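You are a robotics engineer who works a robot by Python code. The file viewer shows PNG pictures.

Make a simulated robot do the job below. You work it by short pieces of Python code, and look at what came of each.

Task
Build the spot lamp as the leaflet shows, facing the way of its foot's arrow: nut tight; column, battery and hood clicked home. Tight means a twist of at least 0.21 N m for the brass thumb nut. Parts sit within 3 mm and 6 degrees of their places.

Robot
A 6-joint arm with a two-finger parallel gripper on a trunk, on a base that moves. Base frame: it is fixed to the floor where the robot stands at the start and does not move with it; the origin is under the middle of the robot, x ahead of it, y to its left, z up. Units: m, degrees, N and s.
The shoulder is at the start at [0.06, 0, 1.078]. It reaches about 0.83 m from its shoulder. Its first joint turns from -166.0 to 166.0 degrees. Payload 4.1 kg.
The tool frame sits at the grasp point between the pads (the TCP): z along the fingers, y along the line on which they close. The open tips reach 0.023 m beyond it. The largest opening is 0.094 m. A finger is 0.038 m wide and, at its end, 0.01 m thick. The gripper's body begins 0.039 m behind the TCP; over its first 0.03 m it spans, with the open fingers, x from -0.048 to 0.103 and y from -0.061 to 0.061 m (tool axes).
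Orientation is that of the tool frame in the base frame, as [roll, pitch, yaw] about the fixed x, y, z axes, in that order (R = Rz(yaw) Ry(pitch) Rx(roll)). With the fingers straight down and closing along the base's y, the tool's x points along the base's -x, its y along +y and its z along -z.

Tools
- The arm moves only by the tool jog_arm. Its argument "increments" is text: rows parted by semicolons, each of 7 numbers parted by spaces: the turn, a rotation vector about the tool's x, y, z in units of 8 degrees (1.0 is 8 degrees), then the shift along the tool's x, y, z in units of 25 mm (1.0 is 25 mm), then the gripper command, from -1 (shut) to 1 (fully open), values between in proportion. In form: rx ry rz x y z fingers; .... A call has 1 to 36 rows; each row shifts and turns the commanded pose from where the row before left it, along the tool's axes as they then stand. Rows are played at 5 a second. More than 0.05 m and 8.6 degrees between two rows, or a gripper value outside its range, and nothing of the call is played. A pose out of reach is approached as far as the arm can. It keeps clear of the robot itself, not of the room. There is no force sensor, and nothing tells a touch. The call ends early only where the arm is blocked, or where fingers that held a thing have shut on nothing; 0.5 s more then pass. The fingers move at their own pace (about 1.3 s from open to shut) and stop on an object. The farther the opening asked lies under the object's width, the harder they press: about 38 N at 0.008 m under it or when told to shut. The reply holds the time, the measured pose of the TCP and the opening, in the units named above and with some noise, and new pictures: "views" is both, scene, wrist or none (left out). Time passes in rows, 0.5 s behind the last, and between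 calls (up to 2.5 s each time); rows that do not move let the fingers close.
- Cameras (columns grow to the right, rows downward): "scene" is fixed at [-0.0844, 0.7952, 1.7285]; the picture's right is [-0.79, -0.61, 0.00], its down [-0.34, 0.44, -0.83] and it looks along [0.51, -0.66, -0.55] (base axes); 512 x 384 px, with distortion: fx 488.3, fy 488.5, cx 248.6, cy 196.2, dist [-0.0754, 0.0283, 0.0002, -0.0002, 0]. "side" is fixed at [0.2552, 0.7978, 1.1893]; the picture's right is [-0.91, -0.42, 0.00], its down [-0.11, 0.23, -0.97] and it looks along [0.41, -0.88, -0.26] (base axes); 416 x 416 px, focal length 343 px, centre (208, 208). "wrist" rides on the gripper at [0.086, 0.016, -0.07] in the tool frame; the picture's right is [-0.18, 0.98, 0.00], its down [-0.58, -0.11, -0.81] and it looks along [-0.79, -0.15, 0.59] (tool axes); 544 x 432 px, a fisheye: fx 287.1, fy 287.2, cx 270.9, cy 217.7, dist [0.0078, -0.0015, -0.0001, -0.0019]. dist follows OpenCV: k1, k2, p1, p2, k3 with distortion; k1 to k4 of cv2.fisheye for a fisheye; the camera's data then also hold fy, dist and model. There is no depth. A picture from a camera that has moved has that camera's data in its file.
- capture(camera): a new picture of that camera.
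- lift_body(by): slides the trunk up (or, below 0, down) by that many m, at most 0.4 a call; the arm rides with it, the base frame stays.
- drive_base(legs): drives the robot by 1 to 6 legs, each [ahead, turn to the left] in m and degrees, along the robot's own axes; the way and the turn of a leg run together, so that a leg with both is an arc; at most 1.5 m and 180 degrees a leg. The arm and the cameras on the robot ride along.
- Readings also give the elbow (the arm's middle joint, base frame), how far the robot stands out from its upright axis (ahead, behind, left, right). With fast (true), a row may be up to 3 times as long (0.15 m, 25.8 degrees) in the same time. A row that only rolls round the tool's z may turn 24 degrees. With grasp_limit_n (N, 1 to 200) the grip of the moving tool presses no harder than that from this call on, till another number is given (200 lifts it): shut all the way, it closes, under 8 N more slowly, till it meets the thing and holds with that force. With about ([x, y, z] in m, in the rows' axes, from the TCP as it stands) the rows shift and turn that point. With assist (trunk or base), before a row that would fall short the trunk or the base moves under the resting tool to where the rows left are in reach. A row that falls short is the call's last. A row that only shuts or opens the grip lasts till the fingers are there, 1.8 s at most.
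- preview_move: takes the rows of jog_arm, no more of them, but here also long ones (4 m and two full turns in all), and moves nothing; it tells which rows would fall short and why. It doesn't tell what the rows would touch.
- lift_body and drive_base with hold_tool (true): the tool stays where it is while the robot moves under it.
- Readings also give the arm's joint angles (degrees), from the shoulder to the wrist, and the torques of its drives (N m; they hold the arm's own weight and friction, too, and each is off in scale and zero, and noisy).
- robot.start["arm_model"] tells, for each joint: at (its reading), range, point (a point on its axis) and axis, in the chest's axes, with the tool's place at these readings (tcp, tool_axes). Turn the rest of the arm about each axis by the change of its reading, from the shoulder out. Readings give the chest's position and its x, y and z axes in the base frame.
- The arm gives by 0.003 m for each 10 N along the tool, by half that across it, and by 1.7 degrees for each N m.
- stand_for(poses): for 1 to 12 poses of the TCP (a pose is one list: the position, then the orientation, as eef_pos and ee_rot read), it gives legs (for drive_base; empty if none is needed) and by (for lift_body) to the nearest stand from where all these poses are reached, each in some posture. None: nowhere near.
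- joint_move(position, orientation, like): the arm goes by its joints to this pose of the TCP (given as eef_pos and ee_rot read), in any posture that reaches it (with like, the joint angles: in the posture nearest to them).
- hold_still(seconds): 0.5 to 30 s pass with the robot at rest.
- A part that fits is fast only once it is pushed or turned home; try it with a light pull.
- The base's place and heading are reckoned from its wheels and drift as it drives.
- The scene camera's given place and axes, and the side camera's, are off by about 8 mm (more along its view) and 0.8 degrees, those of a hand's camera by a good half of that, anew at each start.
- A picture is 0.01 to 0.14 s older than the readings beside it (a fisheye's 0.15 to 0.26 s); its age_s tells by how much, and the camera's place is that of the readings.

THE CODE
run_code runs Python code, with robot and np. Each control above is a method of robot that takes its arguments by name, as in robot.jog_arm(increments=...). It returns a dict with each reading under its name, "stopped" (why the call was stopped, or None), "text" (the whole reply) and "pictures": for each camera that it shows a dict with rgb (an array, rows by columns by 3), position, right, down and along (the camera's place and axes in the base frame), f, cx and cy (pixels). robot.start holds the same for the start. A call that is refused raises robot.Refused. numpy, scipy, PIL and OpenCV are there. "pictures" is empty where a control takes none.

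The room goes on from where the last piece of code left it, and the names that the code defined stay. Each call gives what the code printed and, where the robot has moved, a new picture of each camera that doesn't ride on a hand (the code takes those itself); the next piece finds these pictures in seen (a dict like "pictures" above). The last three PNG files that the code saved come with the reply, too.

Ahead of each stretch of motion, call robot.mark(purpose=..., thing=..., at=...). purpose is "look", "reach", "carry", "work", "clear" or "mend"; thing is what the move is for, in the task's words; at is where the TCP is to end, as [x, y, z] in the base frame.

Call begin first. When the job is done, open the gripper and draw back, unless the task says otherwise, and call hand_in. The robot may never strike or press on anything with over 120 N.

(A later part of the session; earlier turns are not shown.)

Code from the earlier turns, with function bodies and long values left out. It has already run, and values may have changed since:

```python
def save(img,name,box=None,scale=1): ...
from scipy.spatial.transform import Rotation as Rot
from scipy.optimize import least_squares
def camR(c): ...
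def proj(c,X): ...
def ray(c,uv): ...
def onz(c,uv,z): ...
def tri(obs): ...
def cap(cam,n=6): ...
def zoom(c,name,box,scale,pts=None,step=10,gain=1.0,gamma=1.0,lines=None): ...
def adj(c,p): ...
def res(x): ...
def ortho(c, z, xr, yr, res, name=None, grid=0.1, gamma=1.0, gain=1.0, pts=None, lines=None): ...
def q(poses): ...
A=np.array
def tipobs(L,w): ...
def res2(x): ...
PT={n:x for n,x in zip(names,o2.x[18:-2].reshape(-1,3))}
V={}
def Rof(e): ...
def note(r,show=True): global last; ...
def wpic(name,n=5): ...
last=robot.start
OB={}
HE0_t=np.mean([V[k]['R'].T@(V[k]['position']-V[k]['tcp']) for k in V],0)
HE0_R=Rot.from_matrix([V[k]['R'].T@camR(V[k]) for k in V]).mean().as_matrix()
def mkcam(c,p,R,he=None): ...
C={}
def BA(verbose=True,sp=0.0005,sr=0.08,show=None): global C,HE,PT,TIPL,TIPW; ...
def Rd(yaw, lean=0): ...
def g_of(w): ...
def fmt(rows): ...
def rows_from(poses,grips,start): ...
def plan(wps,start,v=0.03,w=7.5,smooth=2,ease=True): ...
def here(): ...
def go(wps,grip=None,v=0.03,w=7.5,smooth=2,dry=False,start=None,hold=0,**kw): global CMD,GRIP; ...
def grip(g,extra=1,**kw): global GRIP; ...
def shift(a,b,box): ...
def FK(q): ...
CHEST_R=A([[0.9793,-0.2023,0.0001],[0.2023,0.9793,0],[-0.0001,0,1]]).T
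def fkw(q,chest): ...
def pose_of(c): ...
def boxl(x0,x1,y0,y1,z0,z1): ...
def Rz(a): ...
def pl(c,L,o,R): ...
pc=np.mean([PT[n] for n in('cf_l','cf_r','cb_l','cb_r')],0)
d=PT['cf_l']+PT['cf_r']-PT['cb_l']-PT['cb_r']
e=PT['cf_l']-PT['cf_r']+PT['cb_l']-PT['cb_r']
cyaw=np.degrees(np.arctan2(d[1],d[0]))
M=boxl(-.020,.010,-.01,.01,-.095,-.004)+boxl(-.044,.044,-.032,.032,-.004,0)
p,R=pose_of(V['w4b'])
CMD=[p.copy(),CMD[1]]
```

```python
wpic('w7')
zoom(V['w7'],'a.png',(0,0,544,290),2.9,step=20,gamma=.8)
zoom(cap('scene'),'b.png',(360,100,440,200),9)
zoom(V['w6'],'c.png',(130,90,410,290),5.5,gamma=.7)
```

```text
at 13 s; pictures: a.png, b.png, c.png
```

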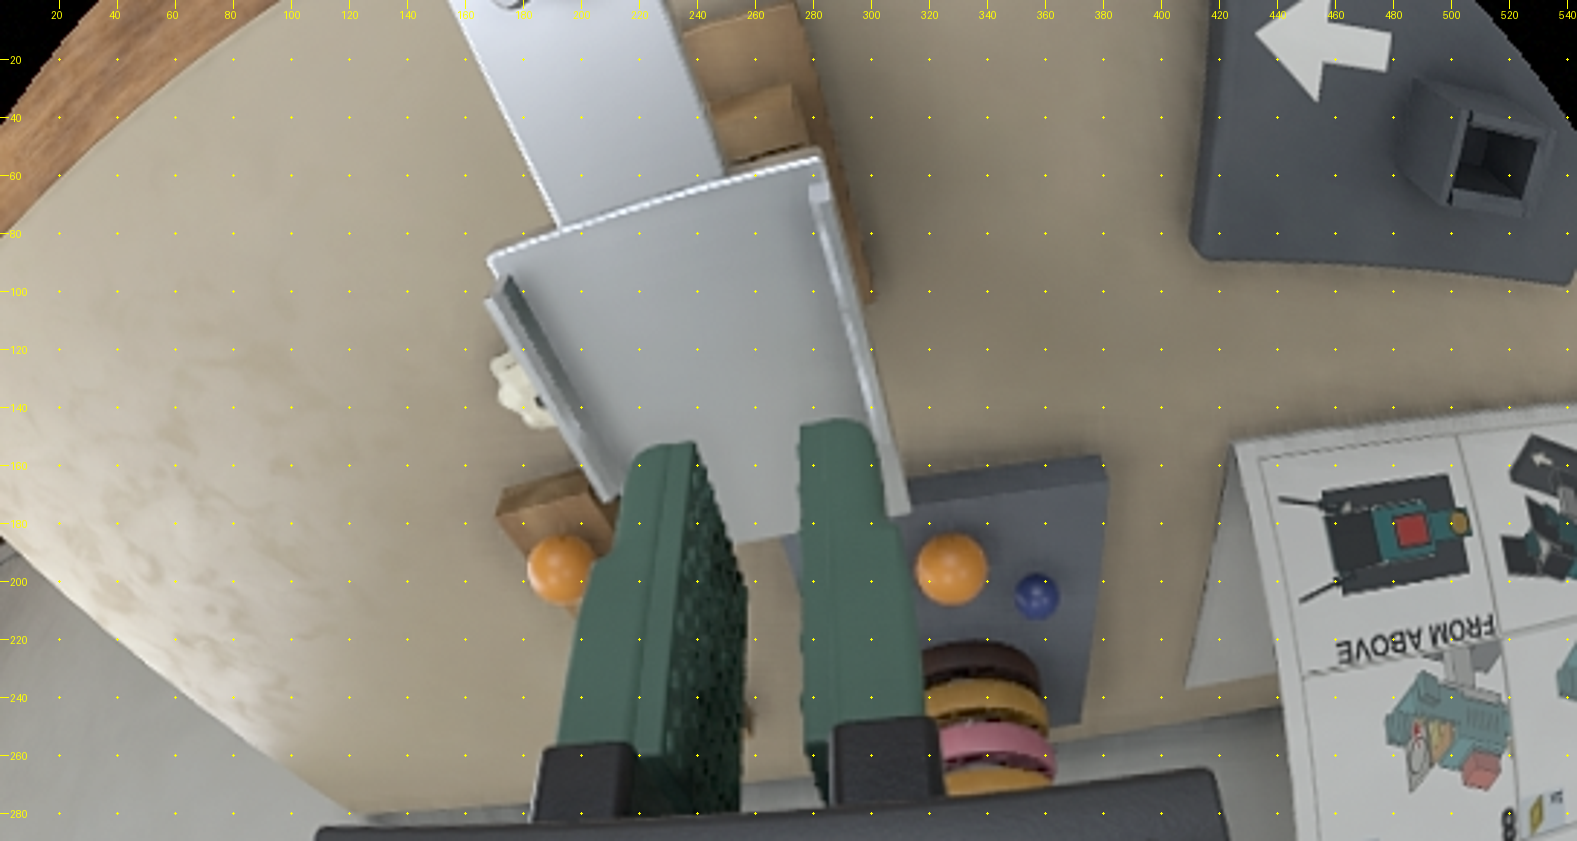

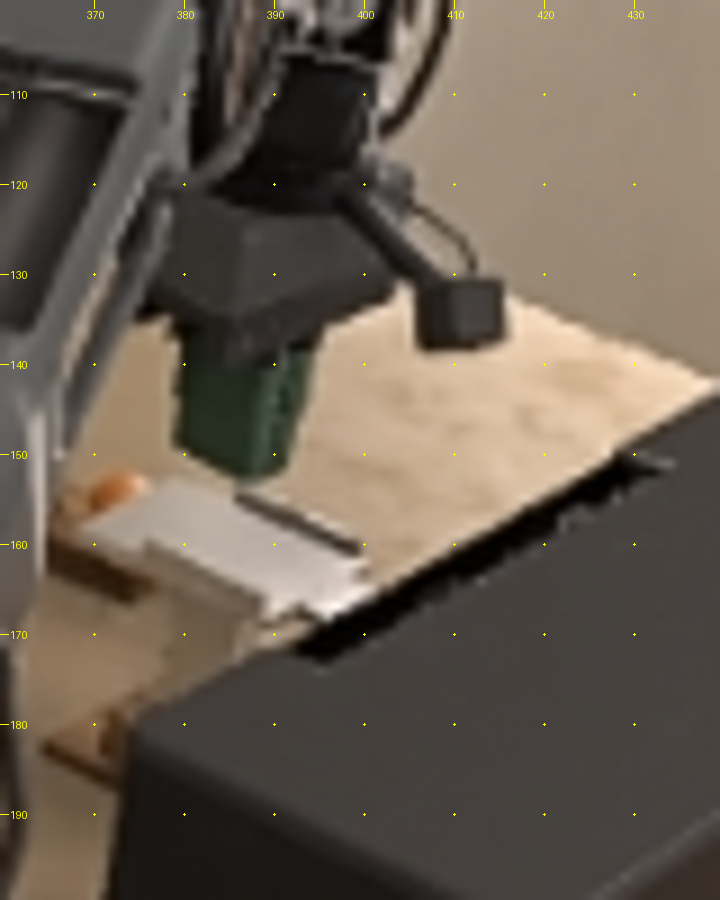

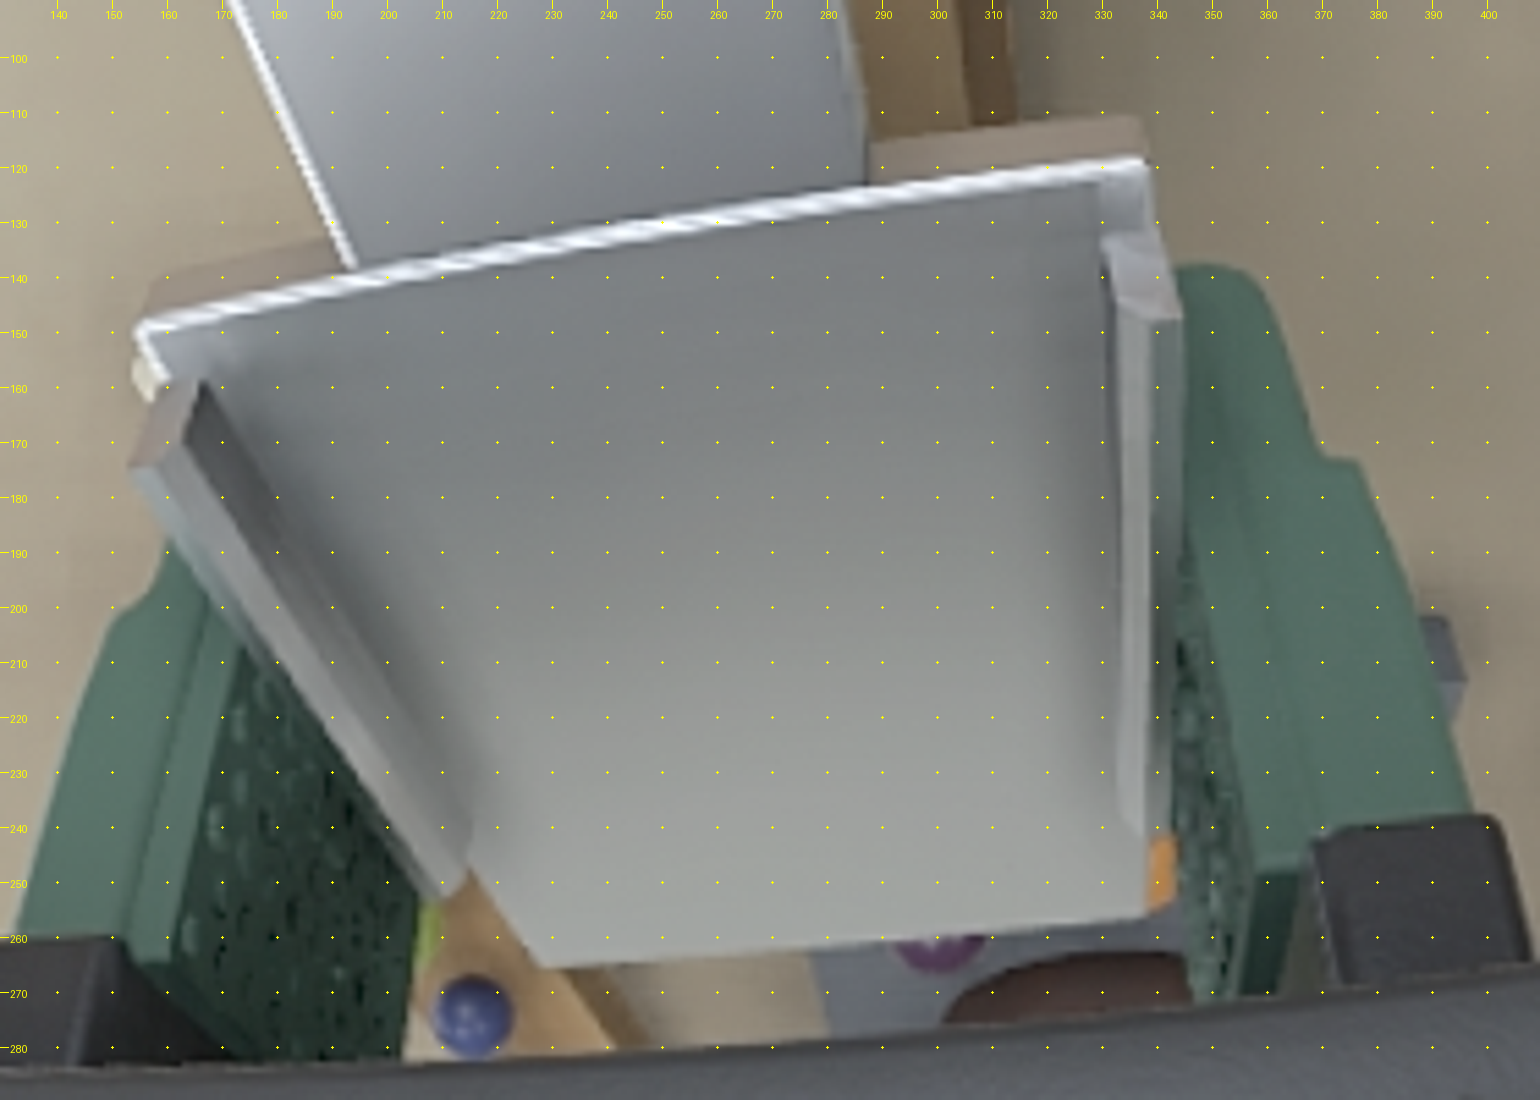

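```python
def cam_of(k):
    p,R=pose_of(V[k]);return mkcam(V[k],p,R)
def cam_only(k):
    c=V[k];R=camR(c)@HE0_R.T;return mkcam(c,c['position']-R@HE0_t,R)
nn=['cf_l','cf_r','cb_l','cb_r','hb_nl','hb_fl','arrow','ar1','ar2','ar3','ar4','b_bl','b_or','r_or','r_bl','green','studtip','foot_fr','so_nr','lf_br']
c7=cam_only('w7');print(c7['p'],Rot.from_matrix(c7['Rt']).as_euler('xyz',degrees=True))
zoom(c7,'a.png',(140,0,544,230),3.9,pts=proj(c7,[PT[n] for n in nn]))
c5=cam_of('w5');print(c5['p'],cam_only('w5')['p'],fkw(V['w5']['q'],V['w5']['chest'])[0])
zoom(c5,'b.png',(130,0,390,290),4.2,pts=proj(c5,[PT[n] for n in nn]));zoom(c5,'c.png',(420,0,544,270),4.5,pts=proj(c5,[PT[n] for n in nn]))
```

```text
[ 0.4361 -0.6384  0.9692] [-179.7124    0.0238  163.0975]
[ 0.4343 -0.6519  0.9074] [ 0.434  -0.6508  0.9066] [ 0.434  -0.6522  0.9073]
at 13 s; pictures: a.png, b.png, c.png
```

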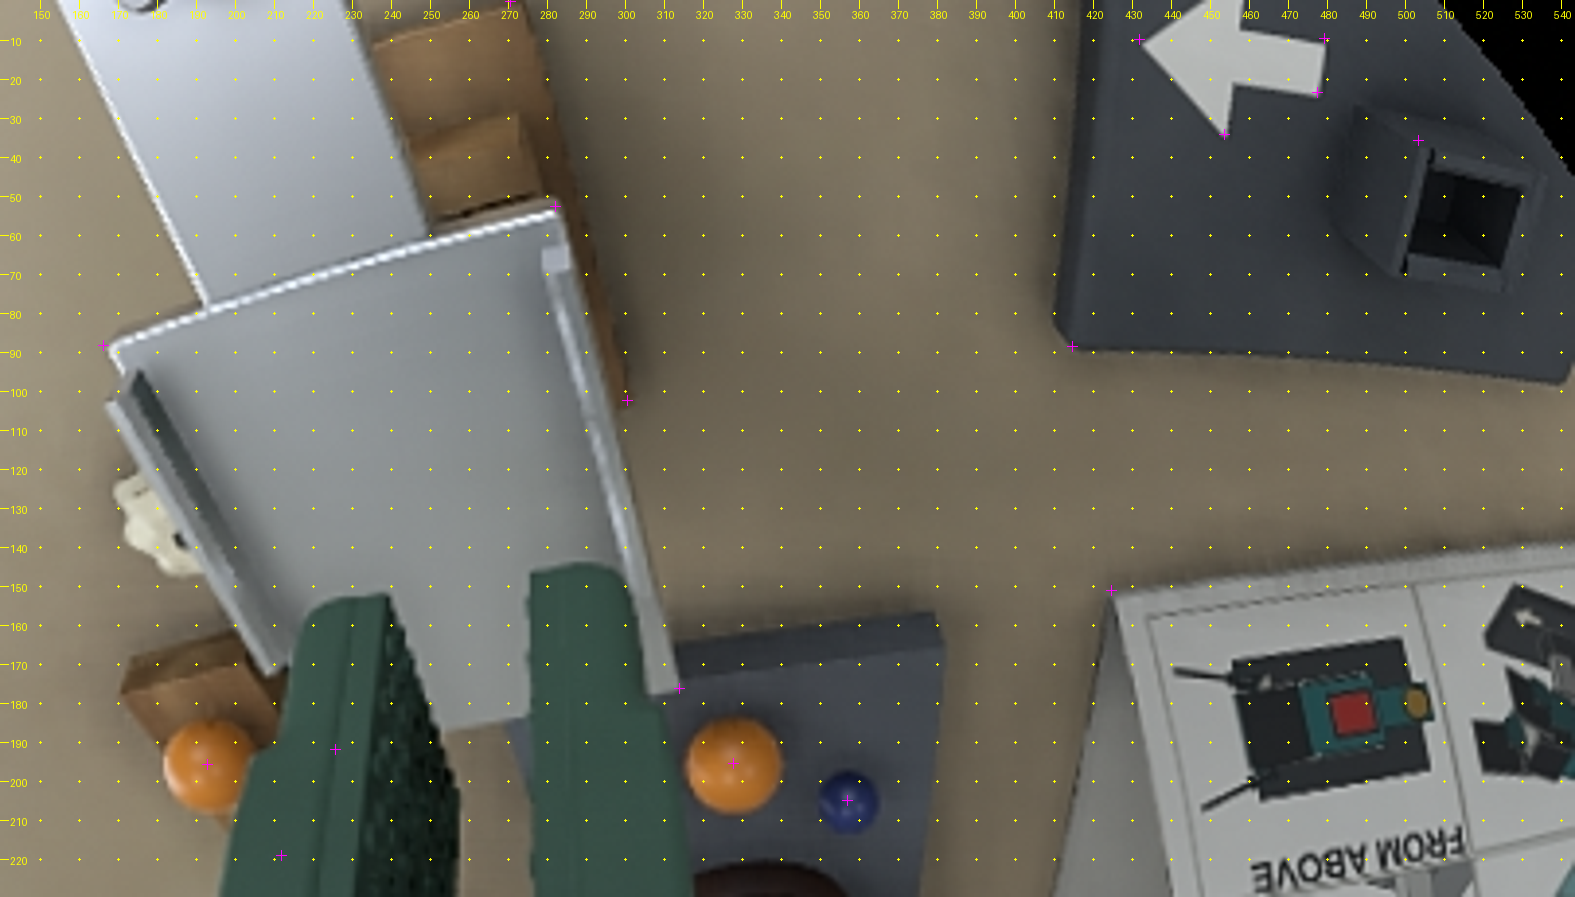

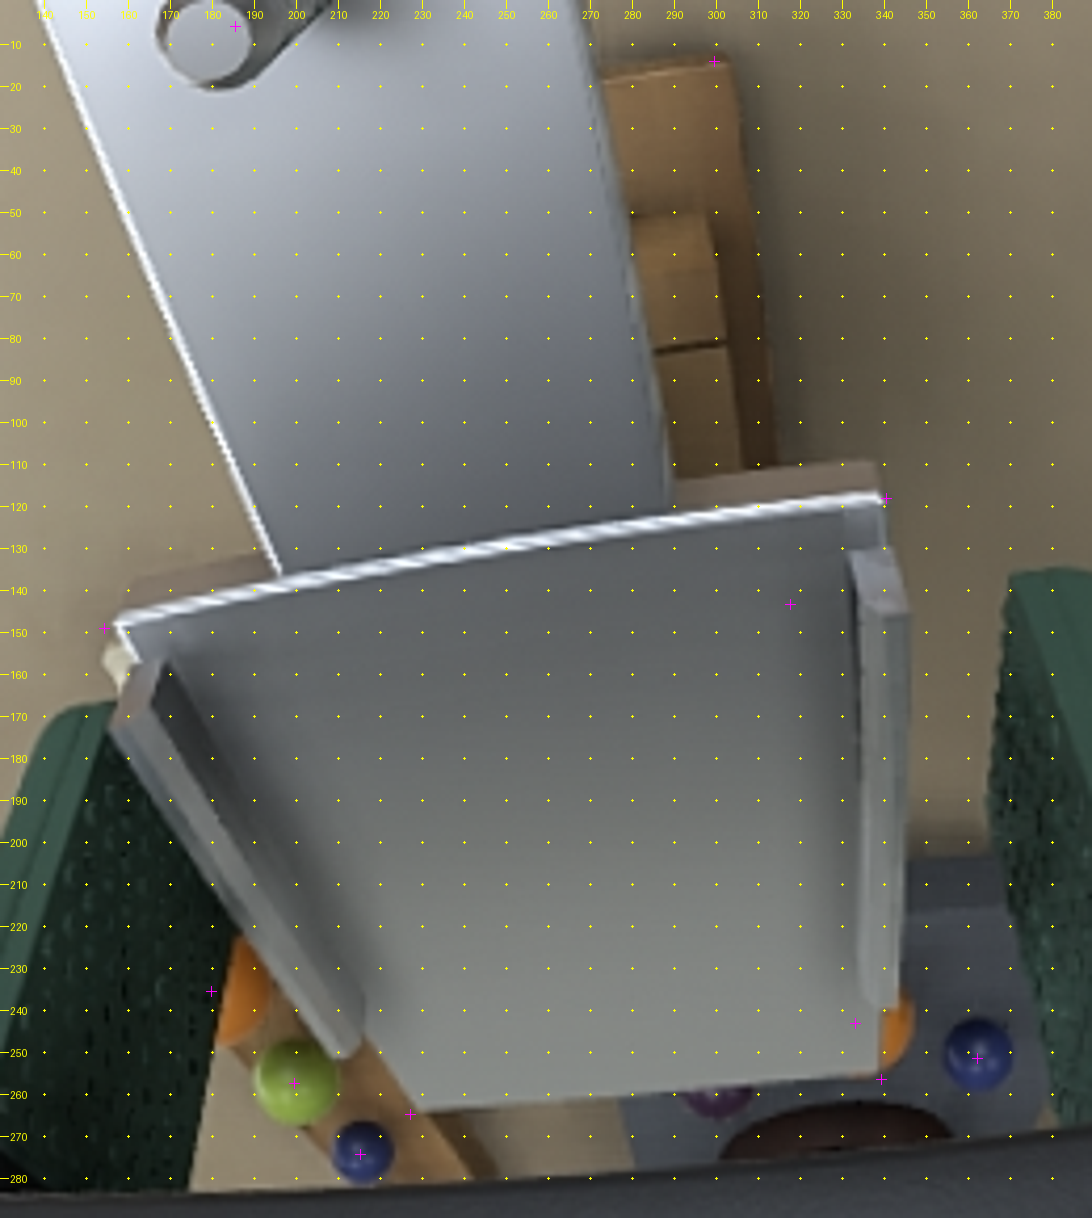

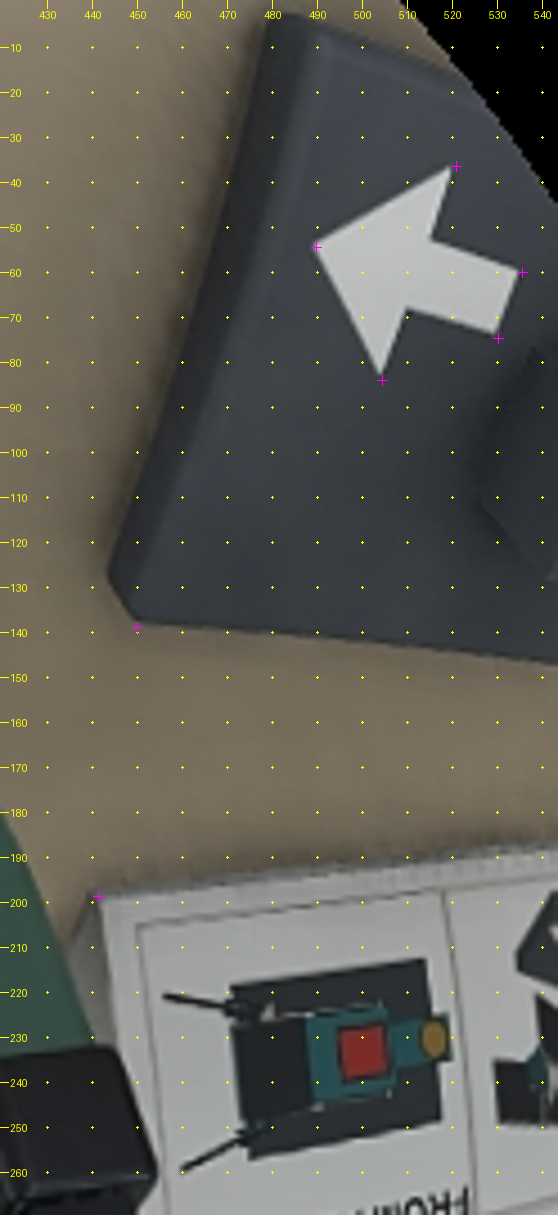

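```python
OB['w5']={'cb_r':(156.2,147.6),'cb_l':(339.8,117),'cf_l':(338.5,255),'cf_r':(228.8,264.4),'studtip':(179.2,9),'hb_nl':(301.5,15),'green':(200,257),'r_bl':(215.8,273.7),'b_bl':(362.3,250.4),
'arrow':(488.7,53.6),'ar1':(519.8,36),'ar2':(503.9,83.2),'ar3':(534.8,59.5),'ar4':(529.4,74),'foot_fr':(449.3,138),'lf_br':(441.7,198.5)}
BA(show=['c','st','so','r','hb'])
def rigid(c,X,uv,prior=None):
    X=A(X);m=X.mean(0)
    def f(x):
        r=(proj(c,(X-m)@Rot.from_rotvec(x[:3]).as_matrix().T+m+x[3:])-A(uv)).ravel()/.4
        return r if prior is None else np.r_[r,x/A(prior)]
    o=least_squares(f,np.zeros(6),x_scale=.01);return np.degrees(o.x[:3]),o.x[3:]*1e3,o.fun.round(1)
nn=['cb_r','cb_l','cf_l','cf_r','studtip']
c5=C['w5']
for n in nn: print(n,(c5['Rt'].T@(PT[n]-c5['p'])*1e3).round(1))
ct=mkcam(V['w0'],np.zeros(3),np.eye(3))
Xt=[c5['Rt'].T@(PT[n]-c5['p']) for n in nn]
print(rigid(ct,Xt,[OB['w5'][n] for n in nn]))
print(rigid(ct,Xt,[(153.8,149),(338,118.2),(337.7,256),(227.6,265.4),(174,10.8)]))
print(shift(V['w5'],V['w6'],(440,20,544,260)),shift(V['w5'],V['w6'],(292,10,330,105)))
```

```text
cost 57.36019125756209 HE [ 0.1608 -0.0476 -0.2375] [0.0081 0.006  0.0008] sd [0.1109 0.1702 0.1722] [0.0007 0.0005 0.0012] odo [-0.     -0.0004 -0.005   0.002   0.0024  0.0001  0.0228  0.0185]
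w0 [ 0.02 -0.06 -0.01] [0.  0.  0.1]
w2 [-0.02  0.03  0.14] [-0.7  0.4  0.2]
w3 [ 0.04  0.01 -0.  ] [ 0.4 -0.2 -0.1]
w4 [-0.03  0.02 -0.01] [ 0.3 -0.2 -0.7]
w5 [ 0.   -0.01 -0.07] [-0.2  0.   0.4]
studtip [ 0.3506 -0.6335  0.9196] {'w0': 1.3, 'w2': 0.7, 'S': 0.7, 'D': 0.2, 'w3': 0.5, 'w5': 0.1}
ct_r [ 0.3334 -0.6458  0.9022] {'w0': 0.2, 'w2': 0.3, 'w3': 0.2}
ct_l [ 0.3396 -0.6158  0.8998] {'w0': 0.0, 'w2': 0.0}
cf_l [ 0.4885 -0.6303  0.9019] {'w0': 0.4, 'w2': 0.0, 'w3': 0.2, 'w4': 0.5, 'w5': 0.4}
cb_l [ 0.4014 -0.6119  0.9011] {'w0': 0.2, 'w2': 0.2, 'w3': 0.3, 'w4': 0.2, 'w5': 0.0}
cf_r [ 0.4756 -0.6927  0.9017] {'w2': 0.4, 'w3': 0.4, 'w4': 0.6, 'w5': 0.5}
cherry [ 0.6875 -0.0105  0.8062] {'w2': 0.2, 'S': 0.1, 'D': 0.3}
r_or [ 0.5298 -0.7864  0.8271] {'w2': 0.3, 'w3': 0.1, 'w4': 0.1}
r_bl [ 0.6278 -0.8047  0.8232] {'w2': 0.0, 'w4': 0.1, 'w5': 0.1}
r_pl [ 0.6765 -0.8136  0.8244] {'w2': 0.1, 'w4': 0.1}
so_nr [ 0.4602 -0.4469  0.8412] {'w2': 0.2, 'w3': 0.2, 'w4': 0.1}
so_nl [ 0.4723 -0.4078  0.8417] {'w2': 0.0, 'w3': 0.0}
so_fl [ 0.5026 -0.4169  0.8409] {'w2': 0.2, 'w3': 0.1, 'w4': 0.2}
so_fr [ 0.49   -0.4563  0.8409] {'w2': 0.1, 'w3': 0.4, 'w4': 0.3}
cb_r [ 0.3884 -0.6743  0.9013] {'w2': 0.4, 'w3': 0.4, 'w4': 0.1, 'w5': 0.2}
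hb_nl [ 0.3914 -0.6129  0.803 ] {'w2': 0.2, 'w3': 0.2, 'w5': 0.1}
hb_nr [ 0.3784 -0.6715  0.8022] {'w2': 0.3, 'w3': 0.2}
hb_fl [ 0.4874 -0.6325  0.8056] {'w2': 0.1, 'w3': 0.1}
rl_f [ 0.4598 -0.6237  0.9102] {'w2': 0.3, 'w3': 0.4, 'w4': 0.2}
rr_f [ 0.4477 -0.6874  0.909 ] {'w2': 0.3, 'w3': 0.2, 'w4': 0.1}
sock [ 0.481  -0.4322  0.8401] {'S': 0.0, 'D': 0.0}
rack [0.7967 0.1802 0.7973] {'S': 0.1, 'D': 0.1}
cb_r [ 40.  -31.3   6.6]
cb_l [40.2 32.4  6.8]
cf_l [-48.8  32.3   5.9]
cf_r [-49.  -31.4   6.1]
studtip [ 85.5   0.8 -11.6]
(array([-0.0418, -0.0662, -0.0408]), array([-0.0542, -0.0033,  0.076 ]), array([-0.1,  0. , -0.3,  0. ,  1.2,  0.1, -0.9, -0.3,  0.2,  0.1]))
(array([-0.1353,  0.016 , -0.1217]), array([ 0.0754, -0.6982, -0.6587]), array([-0. ,  0.3, -0.3, -0. ,  0.9,  0.2, -0.7, -0.5,  0.1, -0.1]))
(array([-0.12,  0.44], dtype=float32), 0.964) (array([-0.59,  0.61], dtype=float32), 0.99)
at 13 s; pictures: none, as the robot has not moved
```

```python
robot.mark(purpose='mend',thing='column',at=[0.434,-0.6514,0.905])
CMD=[pose_of(V['w7'])[0],pose_of(V['w7'])[1]]
go([((0.434,-0.6514,0.955),Rd(168.2),0.004),((0.434,-0.6514,0.905),None)],v=0.015,grip=1,hold=2)
wpic('w8');c=cam_of('w8');print(c['p'])
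nn=['cf_l','cf_r','cb_l','cb_r','hb_nl','hb_fl','arrow','ar1','ar2','ar3','ar4','b_bl','b_or','r_or','r_bl','green','studtip','foot_fr','so_nr','lf_br']
zoom(c,'a.png',(130,0,544,290),3.8,pts=proj(c,[PT[n] for n in nn]))
```

```text
t 16.1 pos [0.4339, -0.6505, 0.9052] rot [-179.8, 0.1, 168.2] gap 0.0939 stop None 
  q [69.2, 67.7, 0.0, 49.4, -0.1, 62.7, -68.8] tau [0.43, -32.95, -0.61, -6.42, -0.05, -0.19, 0.01] chest [0.276, -0.0279, 1.1171]
  err mm [-0.1  0.9  0.2] deg [-0.22 -0.06 -0.  ]
[ 0.4334 -0.6508  0.9046]
at 16 s; pictures: scene, side, a.png
```

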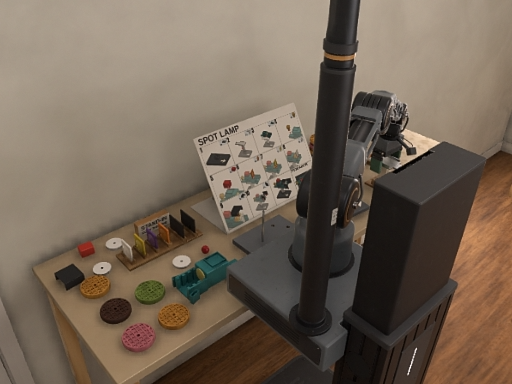

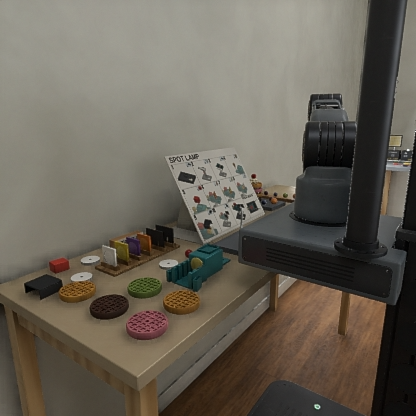

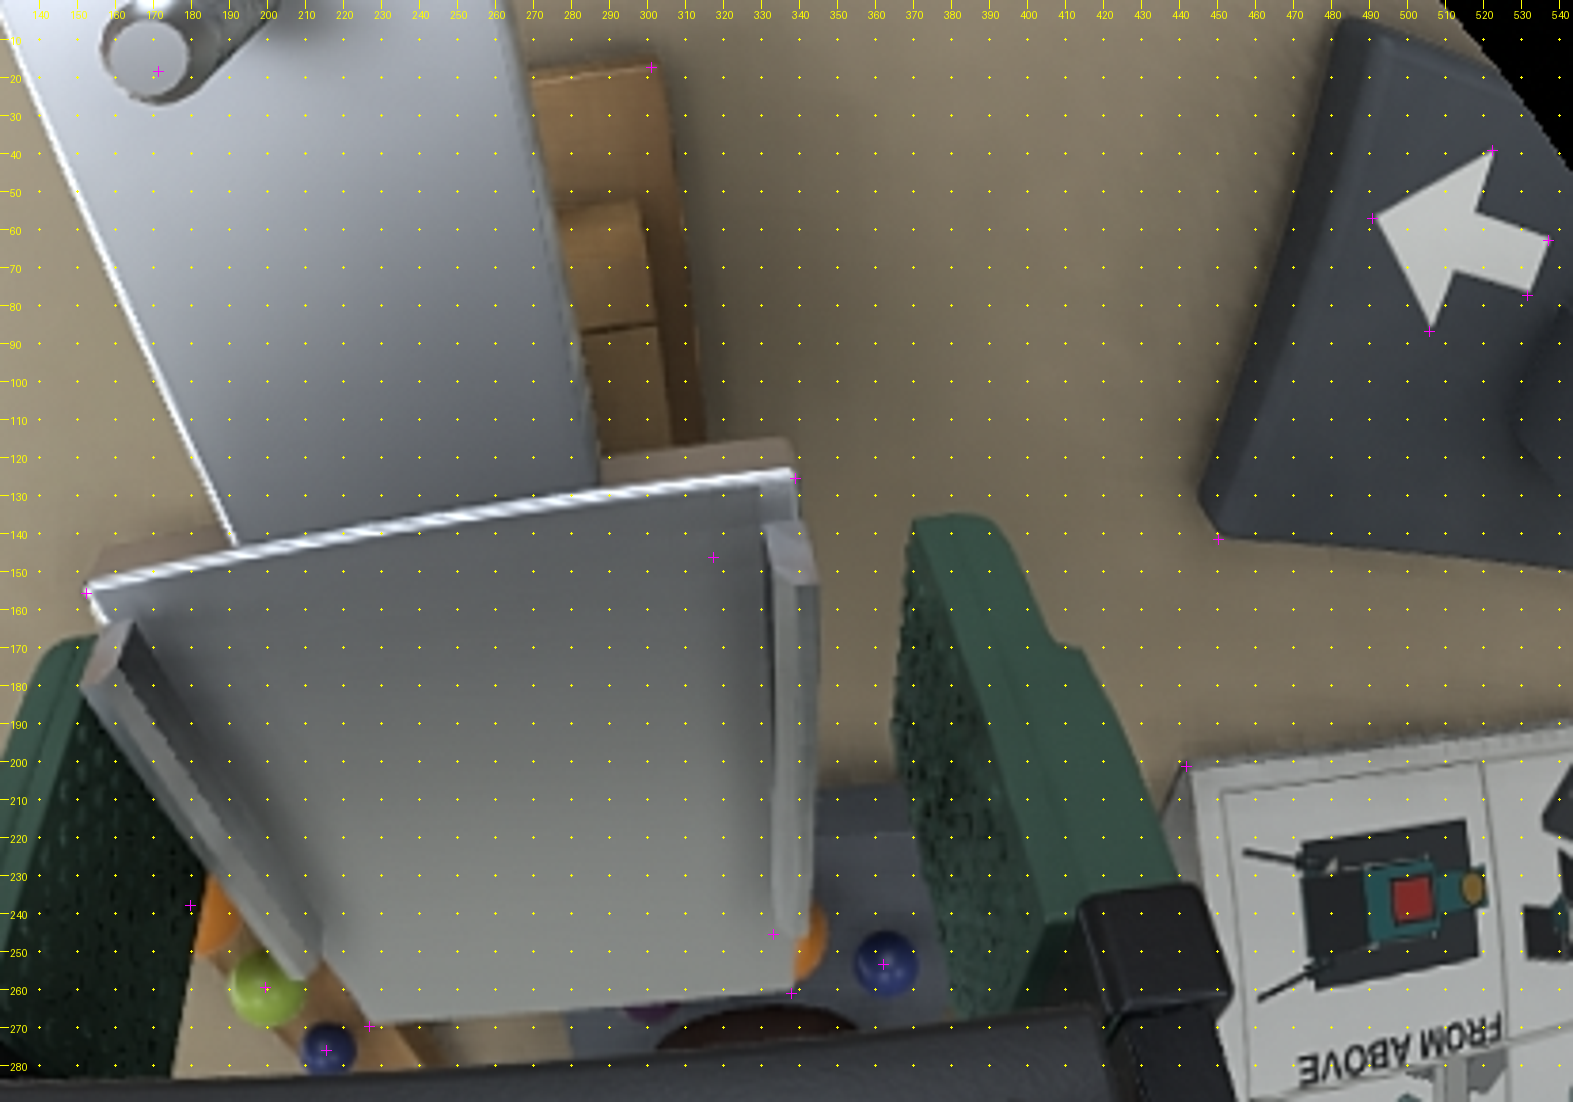

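```python
def Jac(q):
    p0,R0=FK(q);J=[]
    for i in range(7):
        q2=list(q);q2[i]+=0.01;p,R=FK(q2)
        J.append(np.r_[CHEST_R@(p-p0),CHEST_R@Rot.from_matrix(R@R0.T).as_rotvec()]/np.radians(.01))
    return A(J)
def wrench(r,r0):
    # force and moment that the tool exerts, relative to reading r0
    i=[0,1,3,4,5,6];dt=(A(r['joint torques'])-A(r0['joint torques']))[i]
    return np.linalg.solve(Jac(r['joint angles'])[i],dt).round(2)
r0=last
grip(-1,extra=2);wpic('w9');print(wrench(last,r0))
go([(CMD[0]+A([0,0,.005]),None)],v=0.002,smooth=0,hold=1);wpic('w10');print(wrench(last,r0))
print(shift(V['w9'],V['w10'],(150,110,345,180)),shift(V['w9'],V['w10'],(440,20,544,260)))
zoom(V['w9'],'a.png',(130,0,544,290),3);zoom(V['w10'],'b.png',(130,0,544,290),3)
```

```text
t 18.2 pos [0.4348, -0.6505, 0.9052] rot [180.0, 0.0, 168.5] gap 0.0639 stop None 
  q [69.1, 67.7, 0.0, 49.3, 0.0, 62.9, -69.2] tau [0.39, -30.44, -0.62, -6.22, -0.08, -0.12, 0.02] chest [0.276, -0.0278, 1.1172]
[  1.83 -10.76  -4.57   1.97   0.37  -0.01]
t 19.1 pos [0.4337, -0.65, 0.9081] rot [180.0, 0.1, 168.5] gap 0.0639 stop None 
  q [69.2, 67.0, 0.0, 49.9, 0.0, 62.9, -69.3] tau [0.62, -34.64, -0.56, -6.88, -0.01, -0.16, -0.01] chest [0.2761, -0.0281, 1.1171]
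  err mm [-0.3  1.4 -1.9] deg [-0.02 -0.1   0.3 ]
[-0.93  3.66  2.97 -0.61 -0.21  0.02]
(array([ 0.02, -0.  ], dtype=float32), 0.997) (array([-1.24, -1.  ], dtype=float32), 0.986)
at 19 s; pictures: scene, side, a.png, b.png
```

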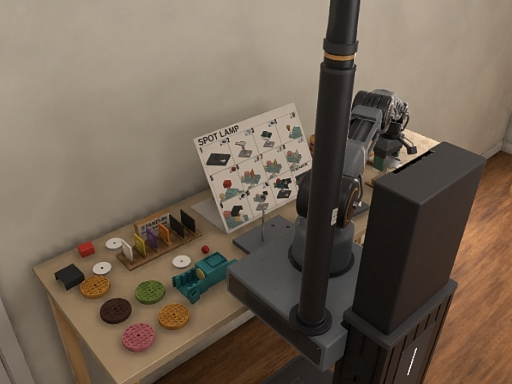

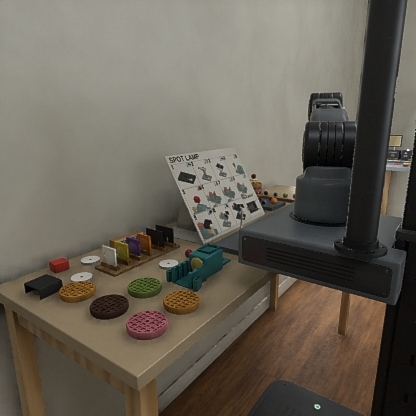

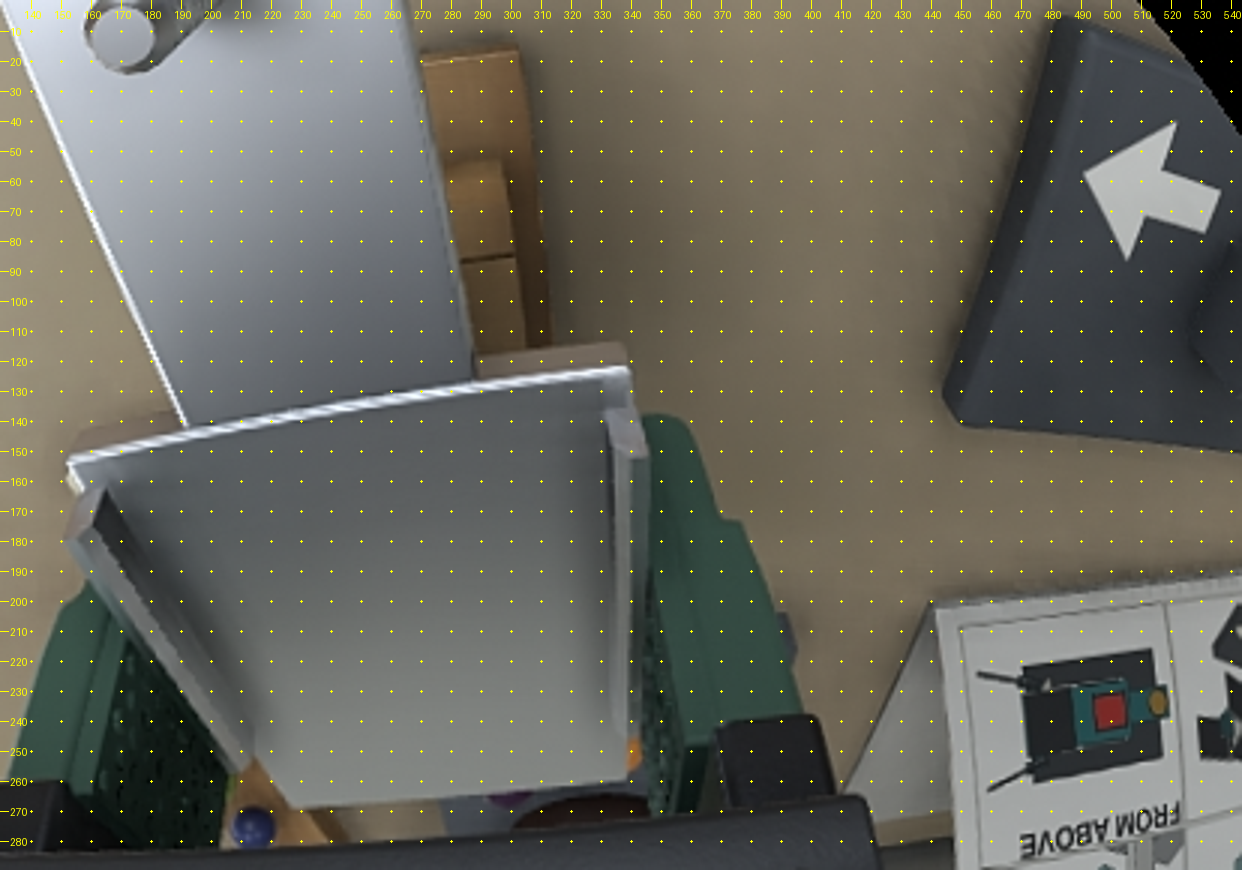

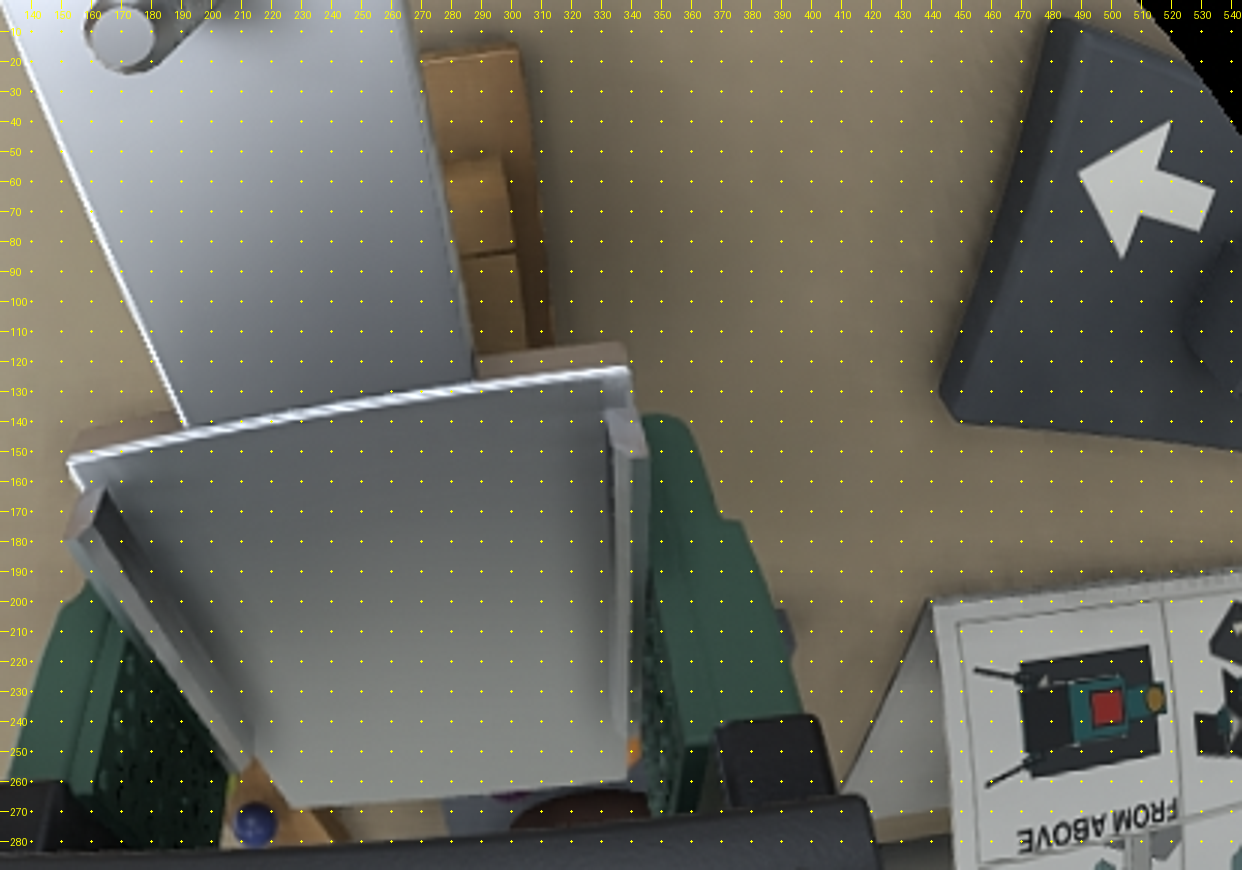

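```python
robot.mark(purpose='carry',thing='column',at=[0.481,-0.4323,0.917])
for i in range(4):
    go([(CMD[0]+A([0,0,.008]),None)],v=0.0027,smooth=0);c=wpic('tmp',2);print(wrench(last,r0),shift(V['w9'],c,(150,110,345,180)))
    if CMD[0][2]-last['eef_pos'][2]>0.005: print('behind');break
zoom(c,'a.png',(130,0,544,290),3)
```

```text
t 20.1 pos [0.4333, -0.652, 0.9178] rot [-179.9, 0.0, 168.5] gap 0.0639 stop None 
  q [69.3, 66.3, 0.0, 49.7, 0.0, 63.8, -69.4] tau [0.73, -33.65, -0.56, -7.42, -0.07, -0.09, -0.01] chest [0.2761, -0.028, 1.1171]
  err mm [-0.7 -0.6 -0.2] deg [-0.1   0.02  0.3 ]
[ 0.53 -6.66  1.05  1.28  0.12  0.02] (array([ 0.06, -0.03], dtype=float32), 0.99)
t 21.1 pos [0.4323, -0.651, 0.9253] rot [-179.9, 0.1, 168.5] gap 0.0639 stop None 
  q [69.2, 65.2, 0.0, 50.4, 0.0, 64.2, -69.3] tau [-0.31, -33.63, -0.56, -7.4, -0.04, -0.04, 0.07] chest [0.276, -0.0281, 1.1171]
  err mm [-1.7  0.4 -0.7] deg [-0.12 -0.08  0.3 ]
[ 2.34 -6.37  1.18  1.27  0.46 -0.06] (array([ 0.03, -0.02], dtype=float32), 0.969)
t 22.2 pos [0.4326, -0.651, 0.9328] rot [180.0, 0.0, 168.5] gap 0.0639 stop None 
  q [69.3, 64.6, 0.0, 50.2, 0.0, 65.1, -69.4] tau [-0.16, -34.52, -0.57, -6.87, -0.05, -0.17, 0.05] chest [0.2761, -0.0281, 1.1171]
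  err mm [-1.4  0.4 -1.2] deg [ 0.  -0.   0.3]
[ 0.47  3.51  2.61 -0.6   0.11 -0.04] (array([ 0.03, -0.02], dtype=float32), 0.968)
t 23.0 pos [0.4333, -0.6516, 0.9415] rot [-179.9, 0.0, 168.5] gap 0.0639 stop None 
  q [69.3, 64.0, 0.0, 50.0, 0.0, 65.8, -69.4] tau [0.31, -34.14, -0.56, -7.51, -0.05, -0.02, 0.01] chest [0.2761, -0.0281, 1.1171]
  err mm [-0.7 -0.2 -0.5] deg [-0.1   0.02  0.3 ]
[ 1.02 -5.2   2.2   1.09  0.21 -0.  ] (array([0.01, 0.01], dtype=float32), 0.953)
at 23 s; pictures: scene, side, a.png
```

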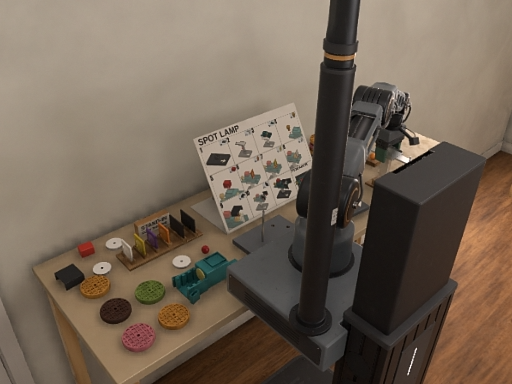

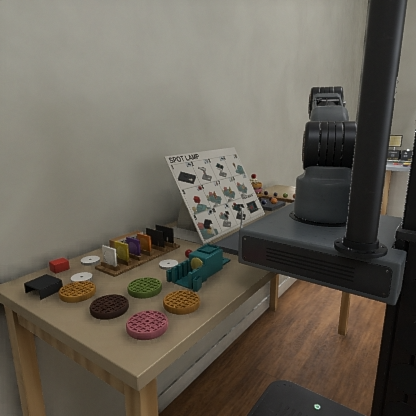

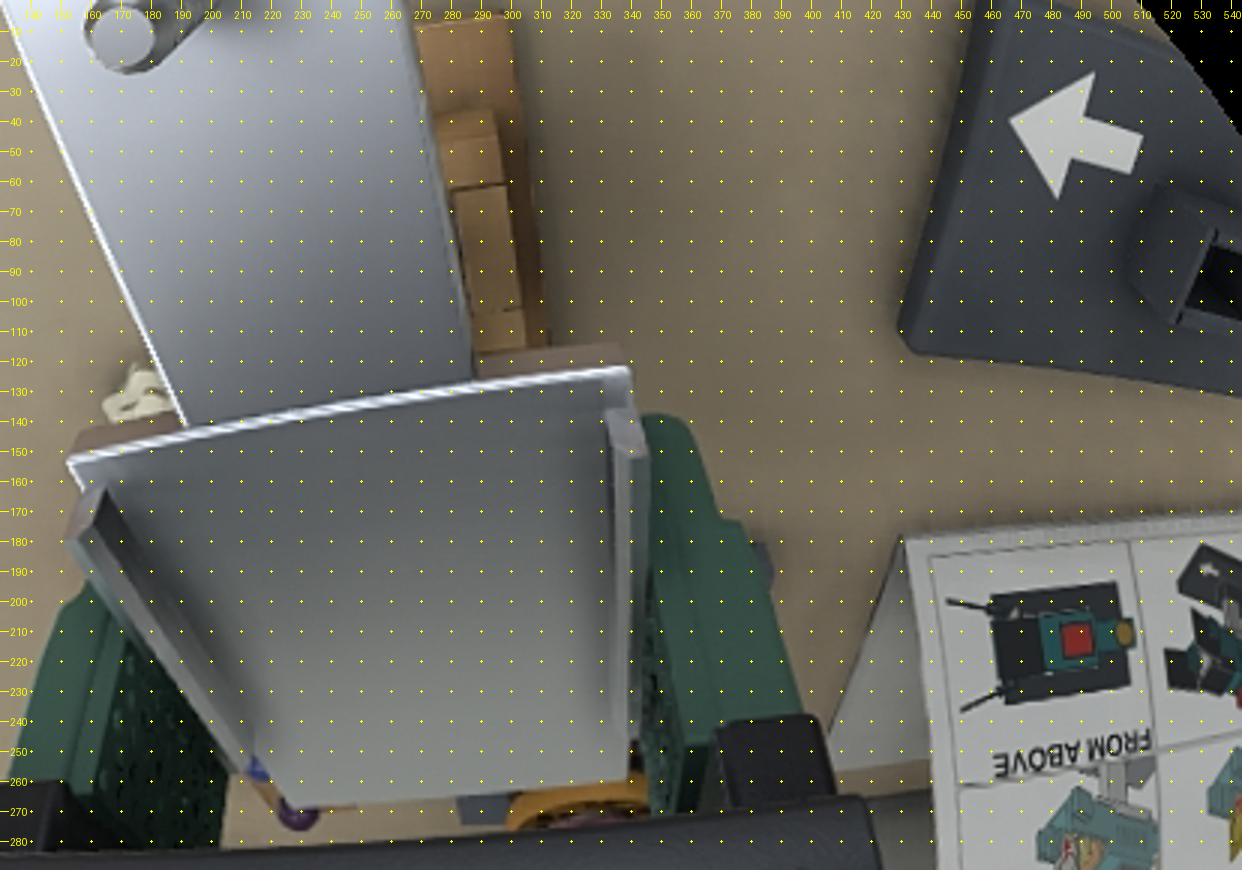

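```python
go([((0.434,-0.6514,0.968),None,0.012),((0.456,-0.44,0.968),Rd(72.1))],hold=2)
wpic('w11');c=cam_of('w11');print(c['p'],shift(V['w9'],c,(150,110,345,180)))
nn=[n for n in PT if n[0]!='c']
zoom(c,'a.png',(0,0,544,290),2.9,step=20,gamma=.8,pts=proj(c,[PT[n] for n in nn]))
zoom(c,'b.png',(250,0,450,160),7,gamma=.6,pts=proj(c,[PT[n] for n in nn]))
```

```text
t 26.9 pos [0.456, -0.4409, 0.9676] rot [179.7, -0.1, 72.4] gap 0.0639 stop None 
  q [61.8, 27.0, 0.0, 112.9, 0.5, 40.0, 33.9] tau [0.39, -21.9, -0.66, -5.47, -0.02, -0.14, -0.02] chest [0.2761, -0.028, 1.1171]
  err mm [ 0.  -0.9 -0.4] deg [ 0.   -0.32  0.3 ]
[ 0.4564 -0.4415  0.9674] (array([0.74, 0.98], dtype=float32), 0.631)
at 27 s; pictures: scene, side, a.png, b.png
```

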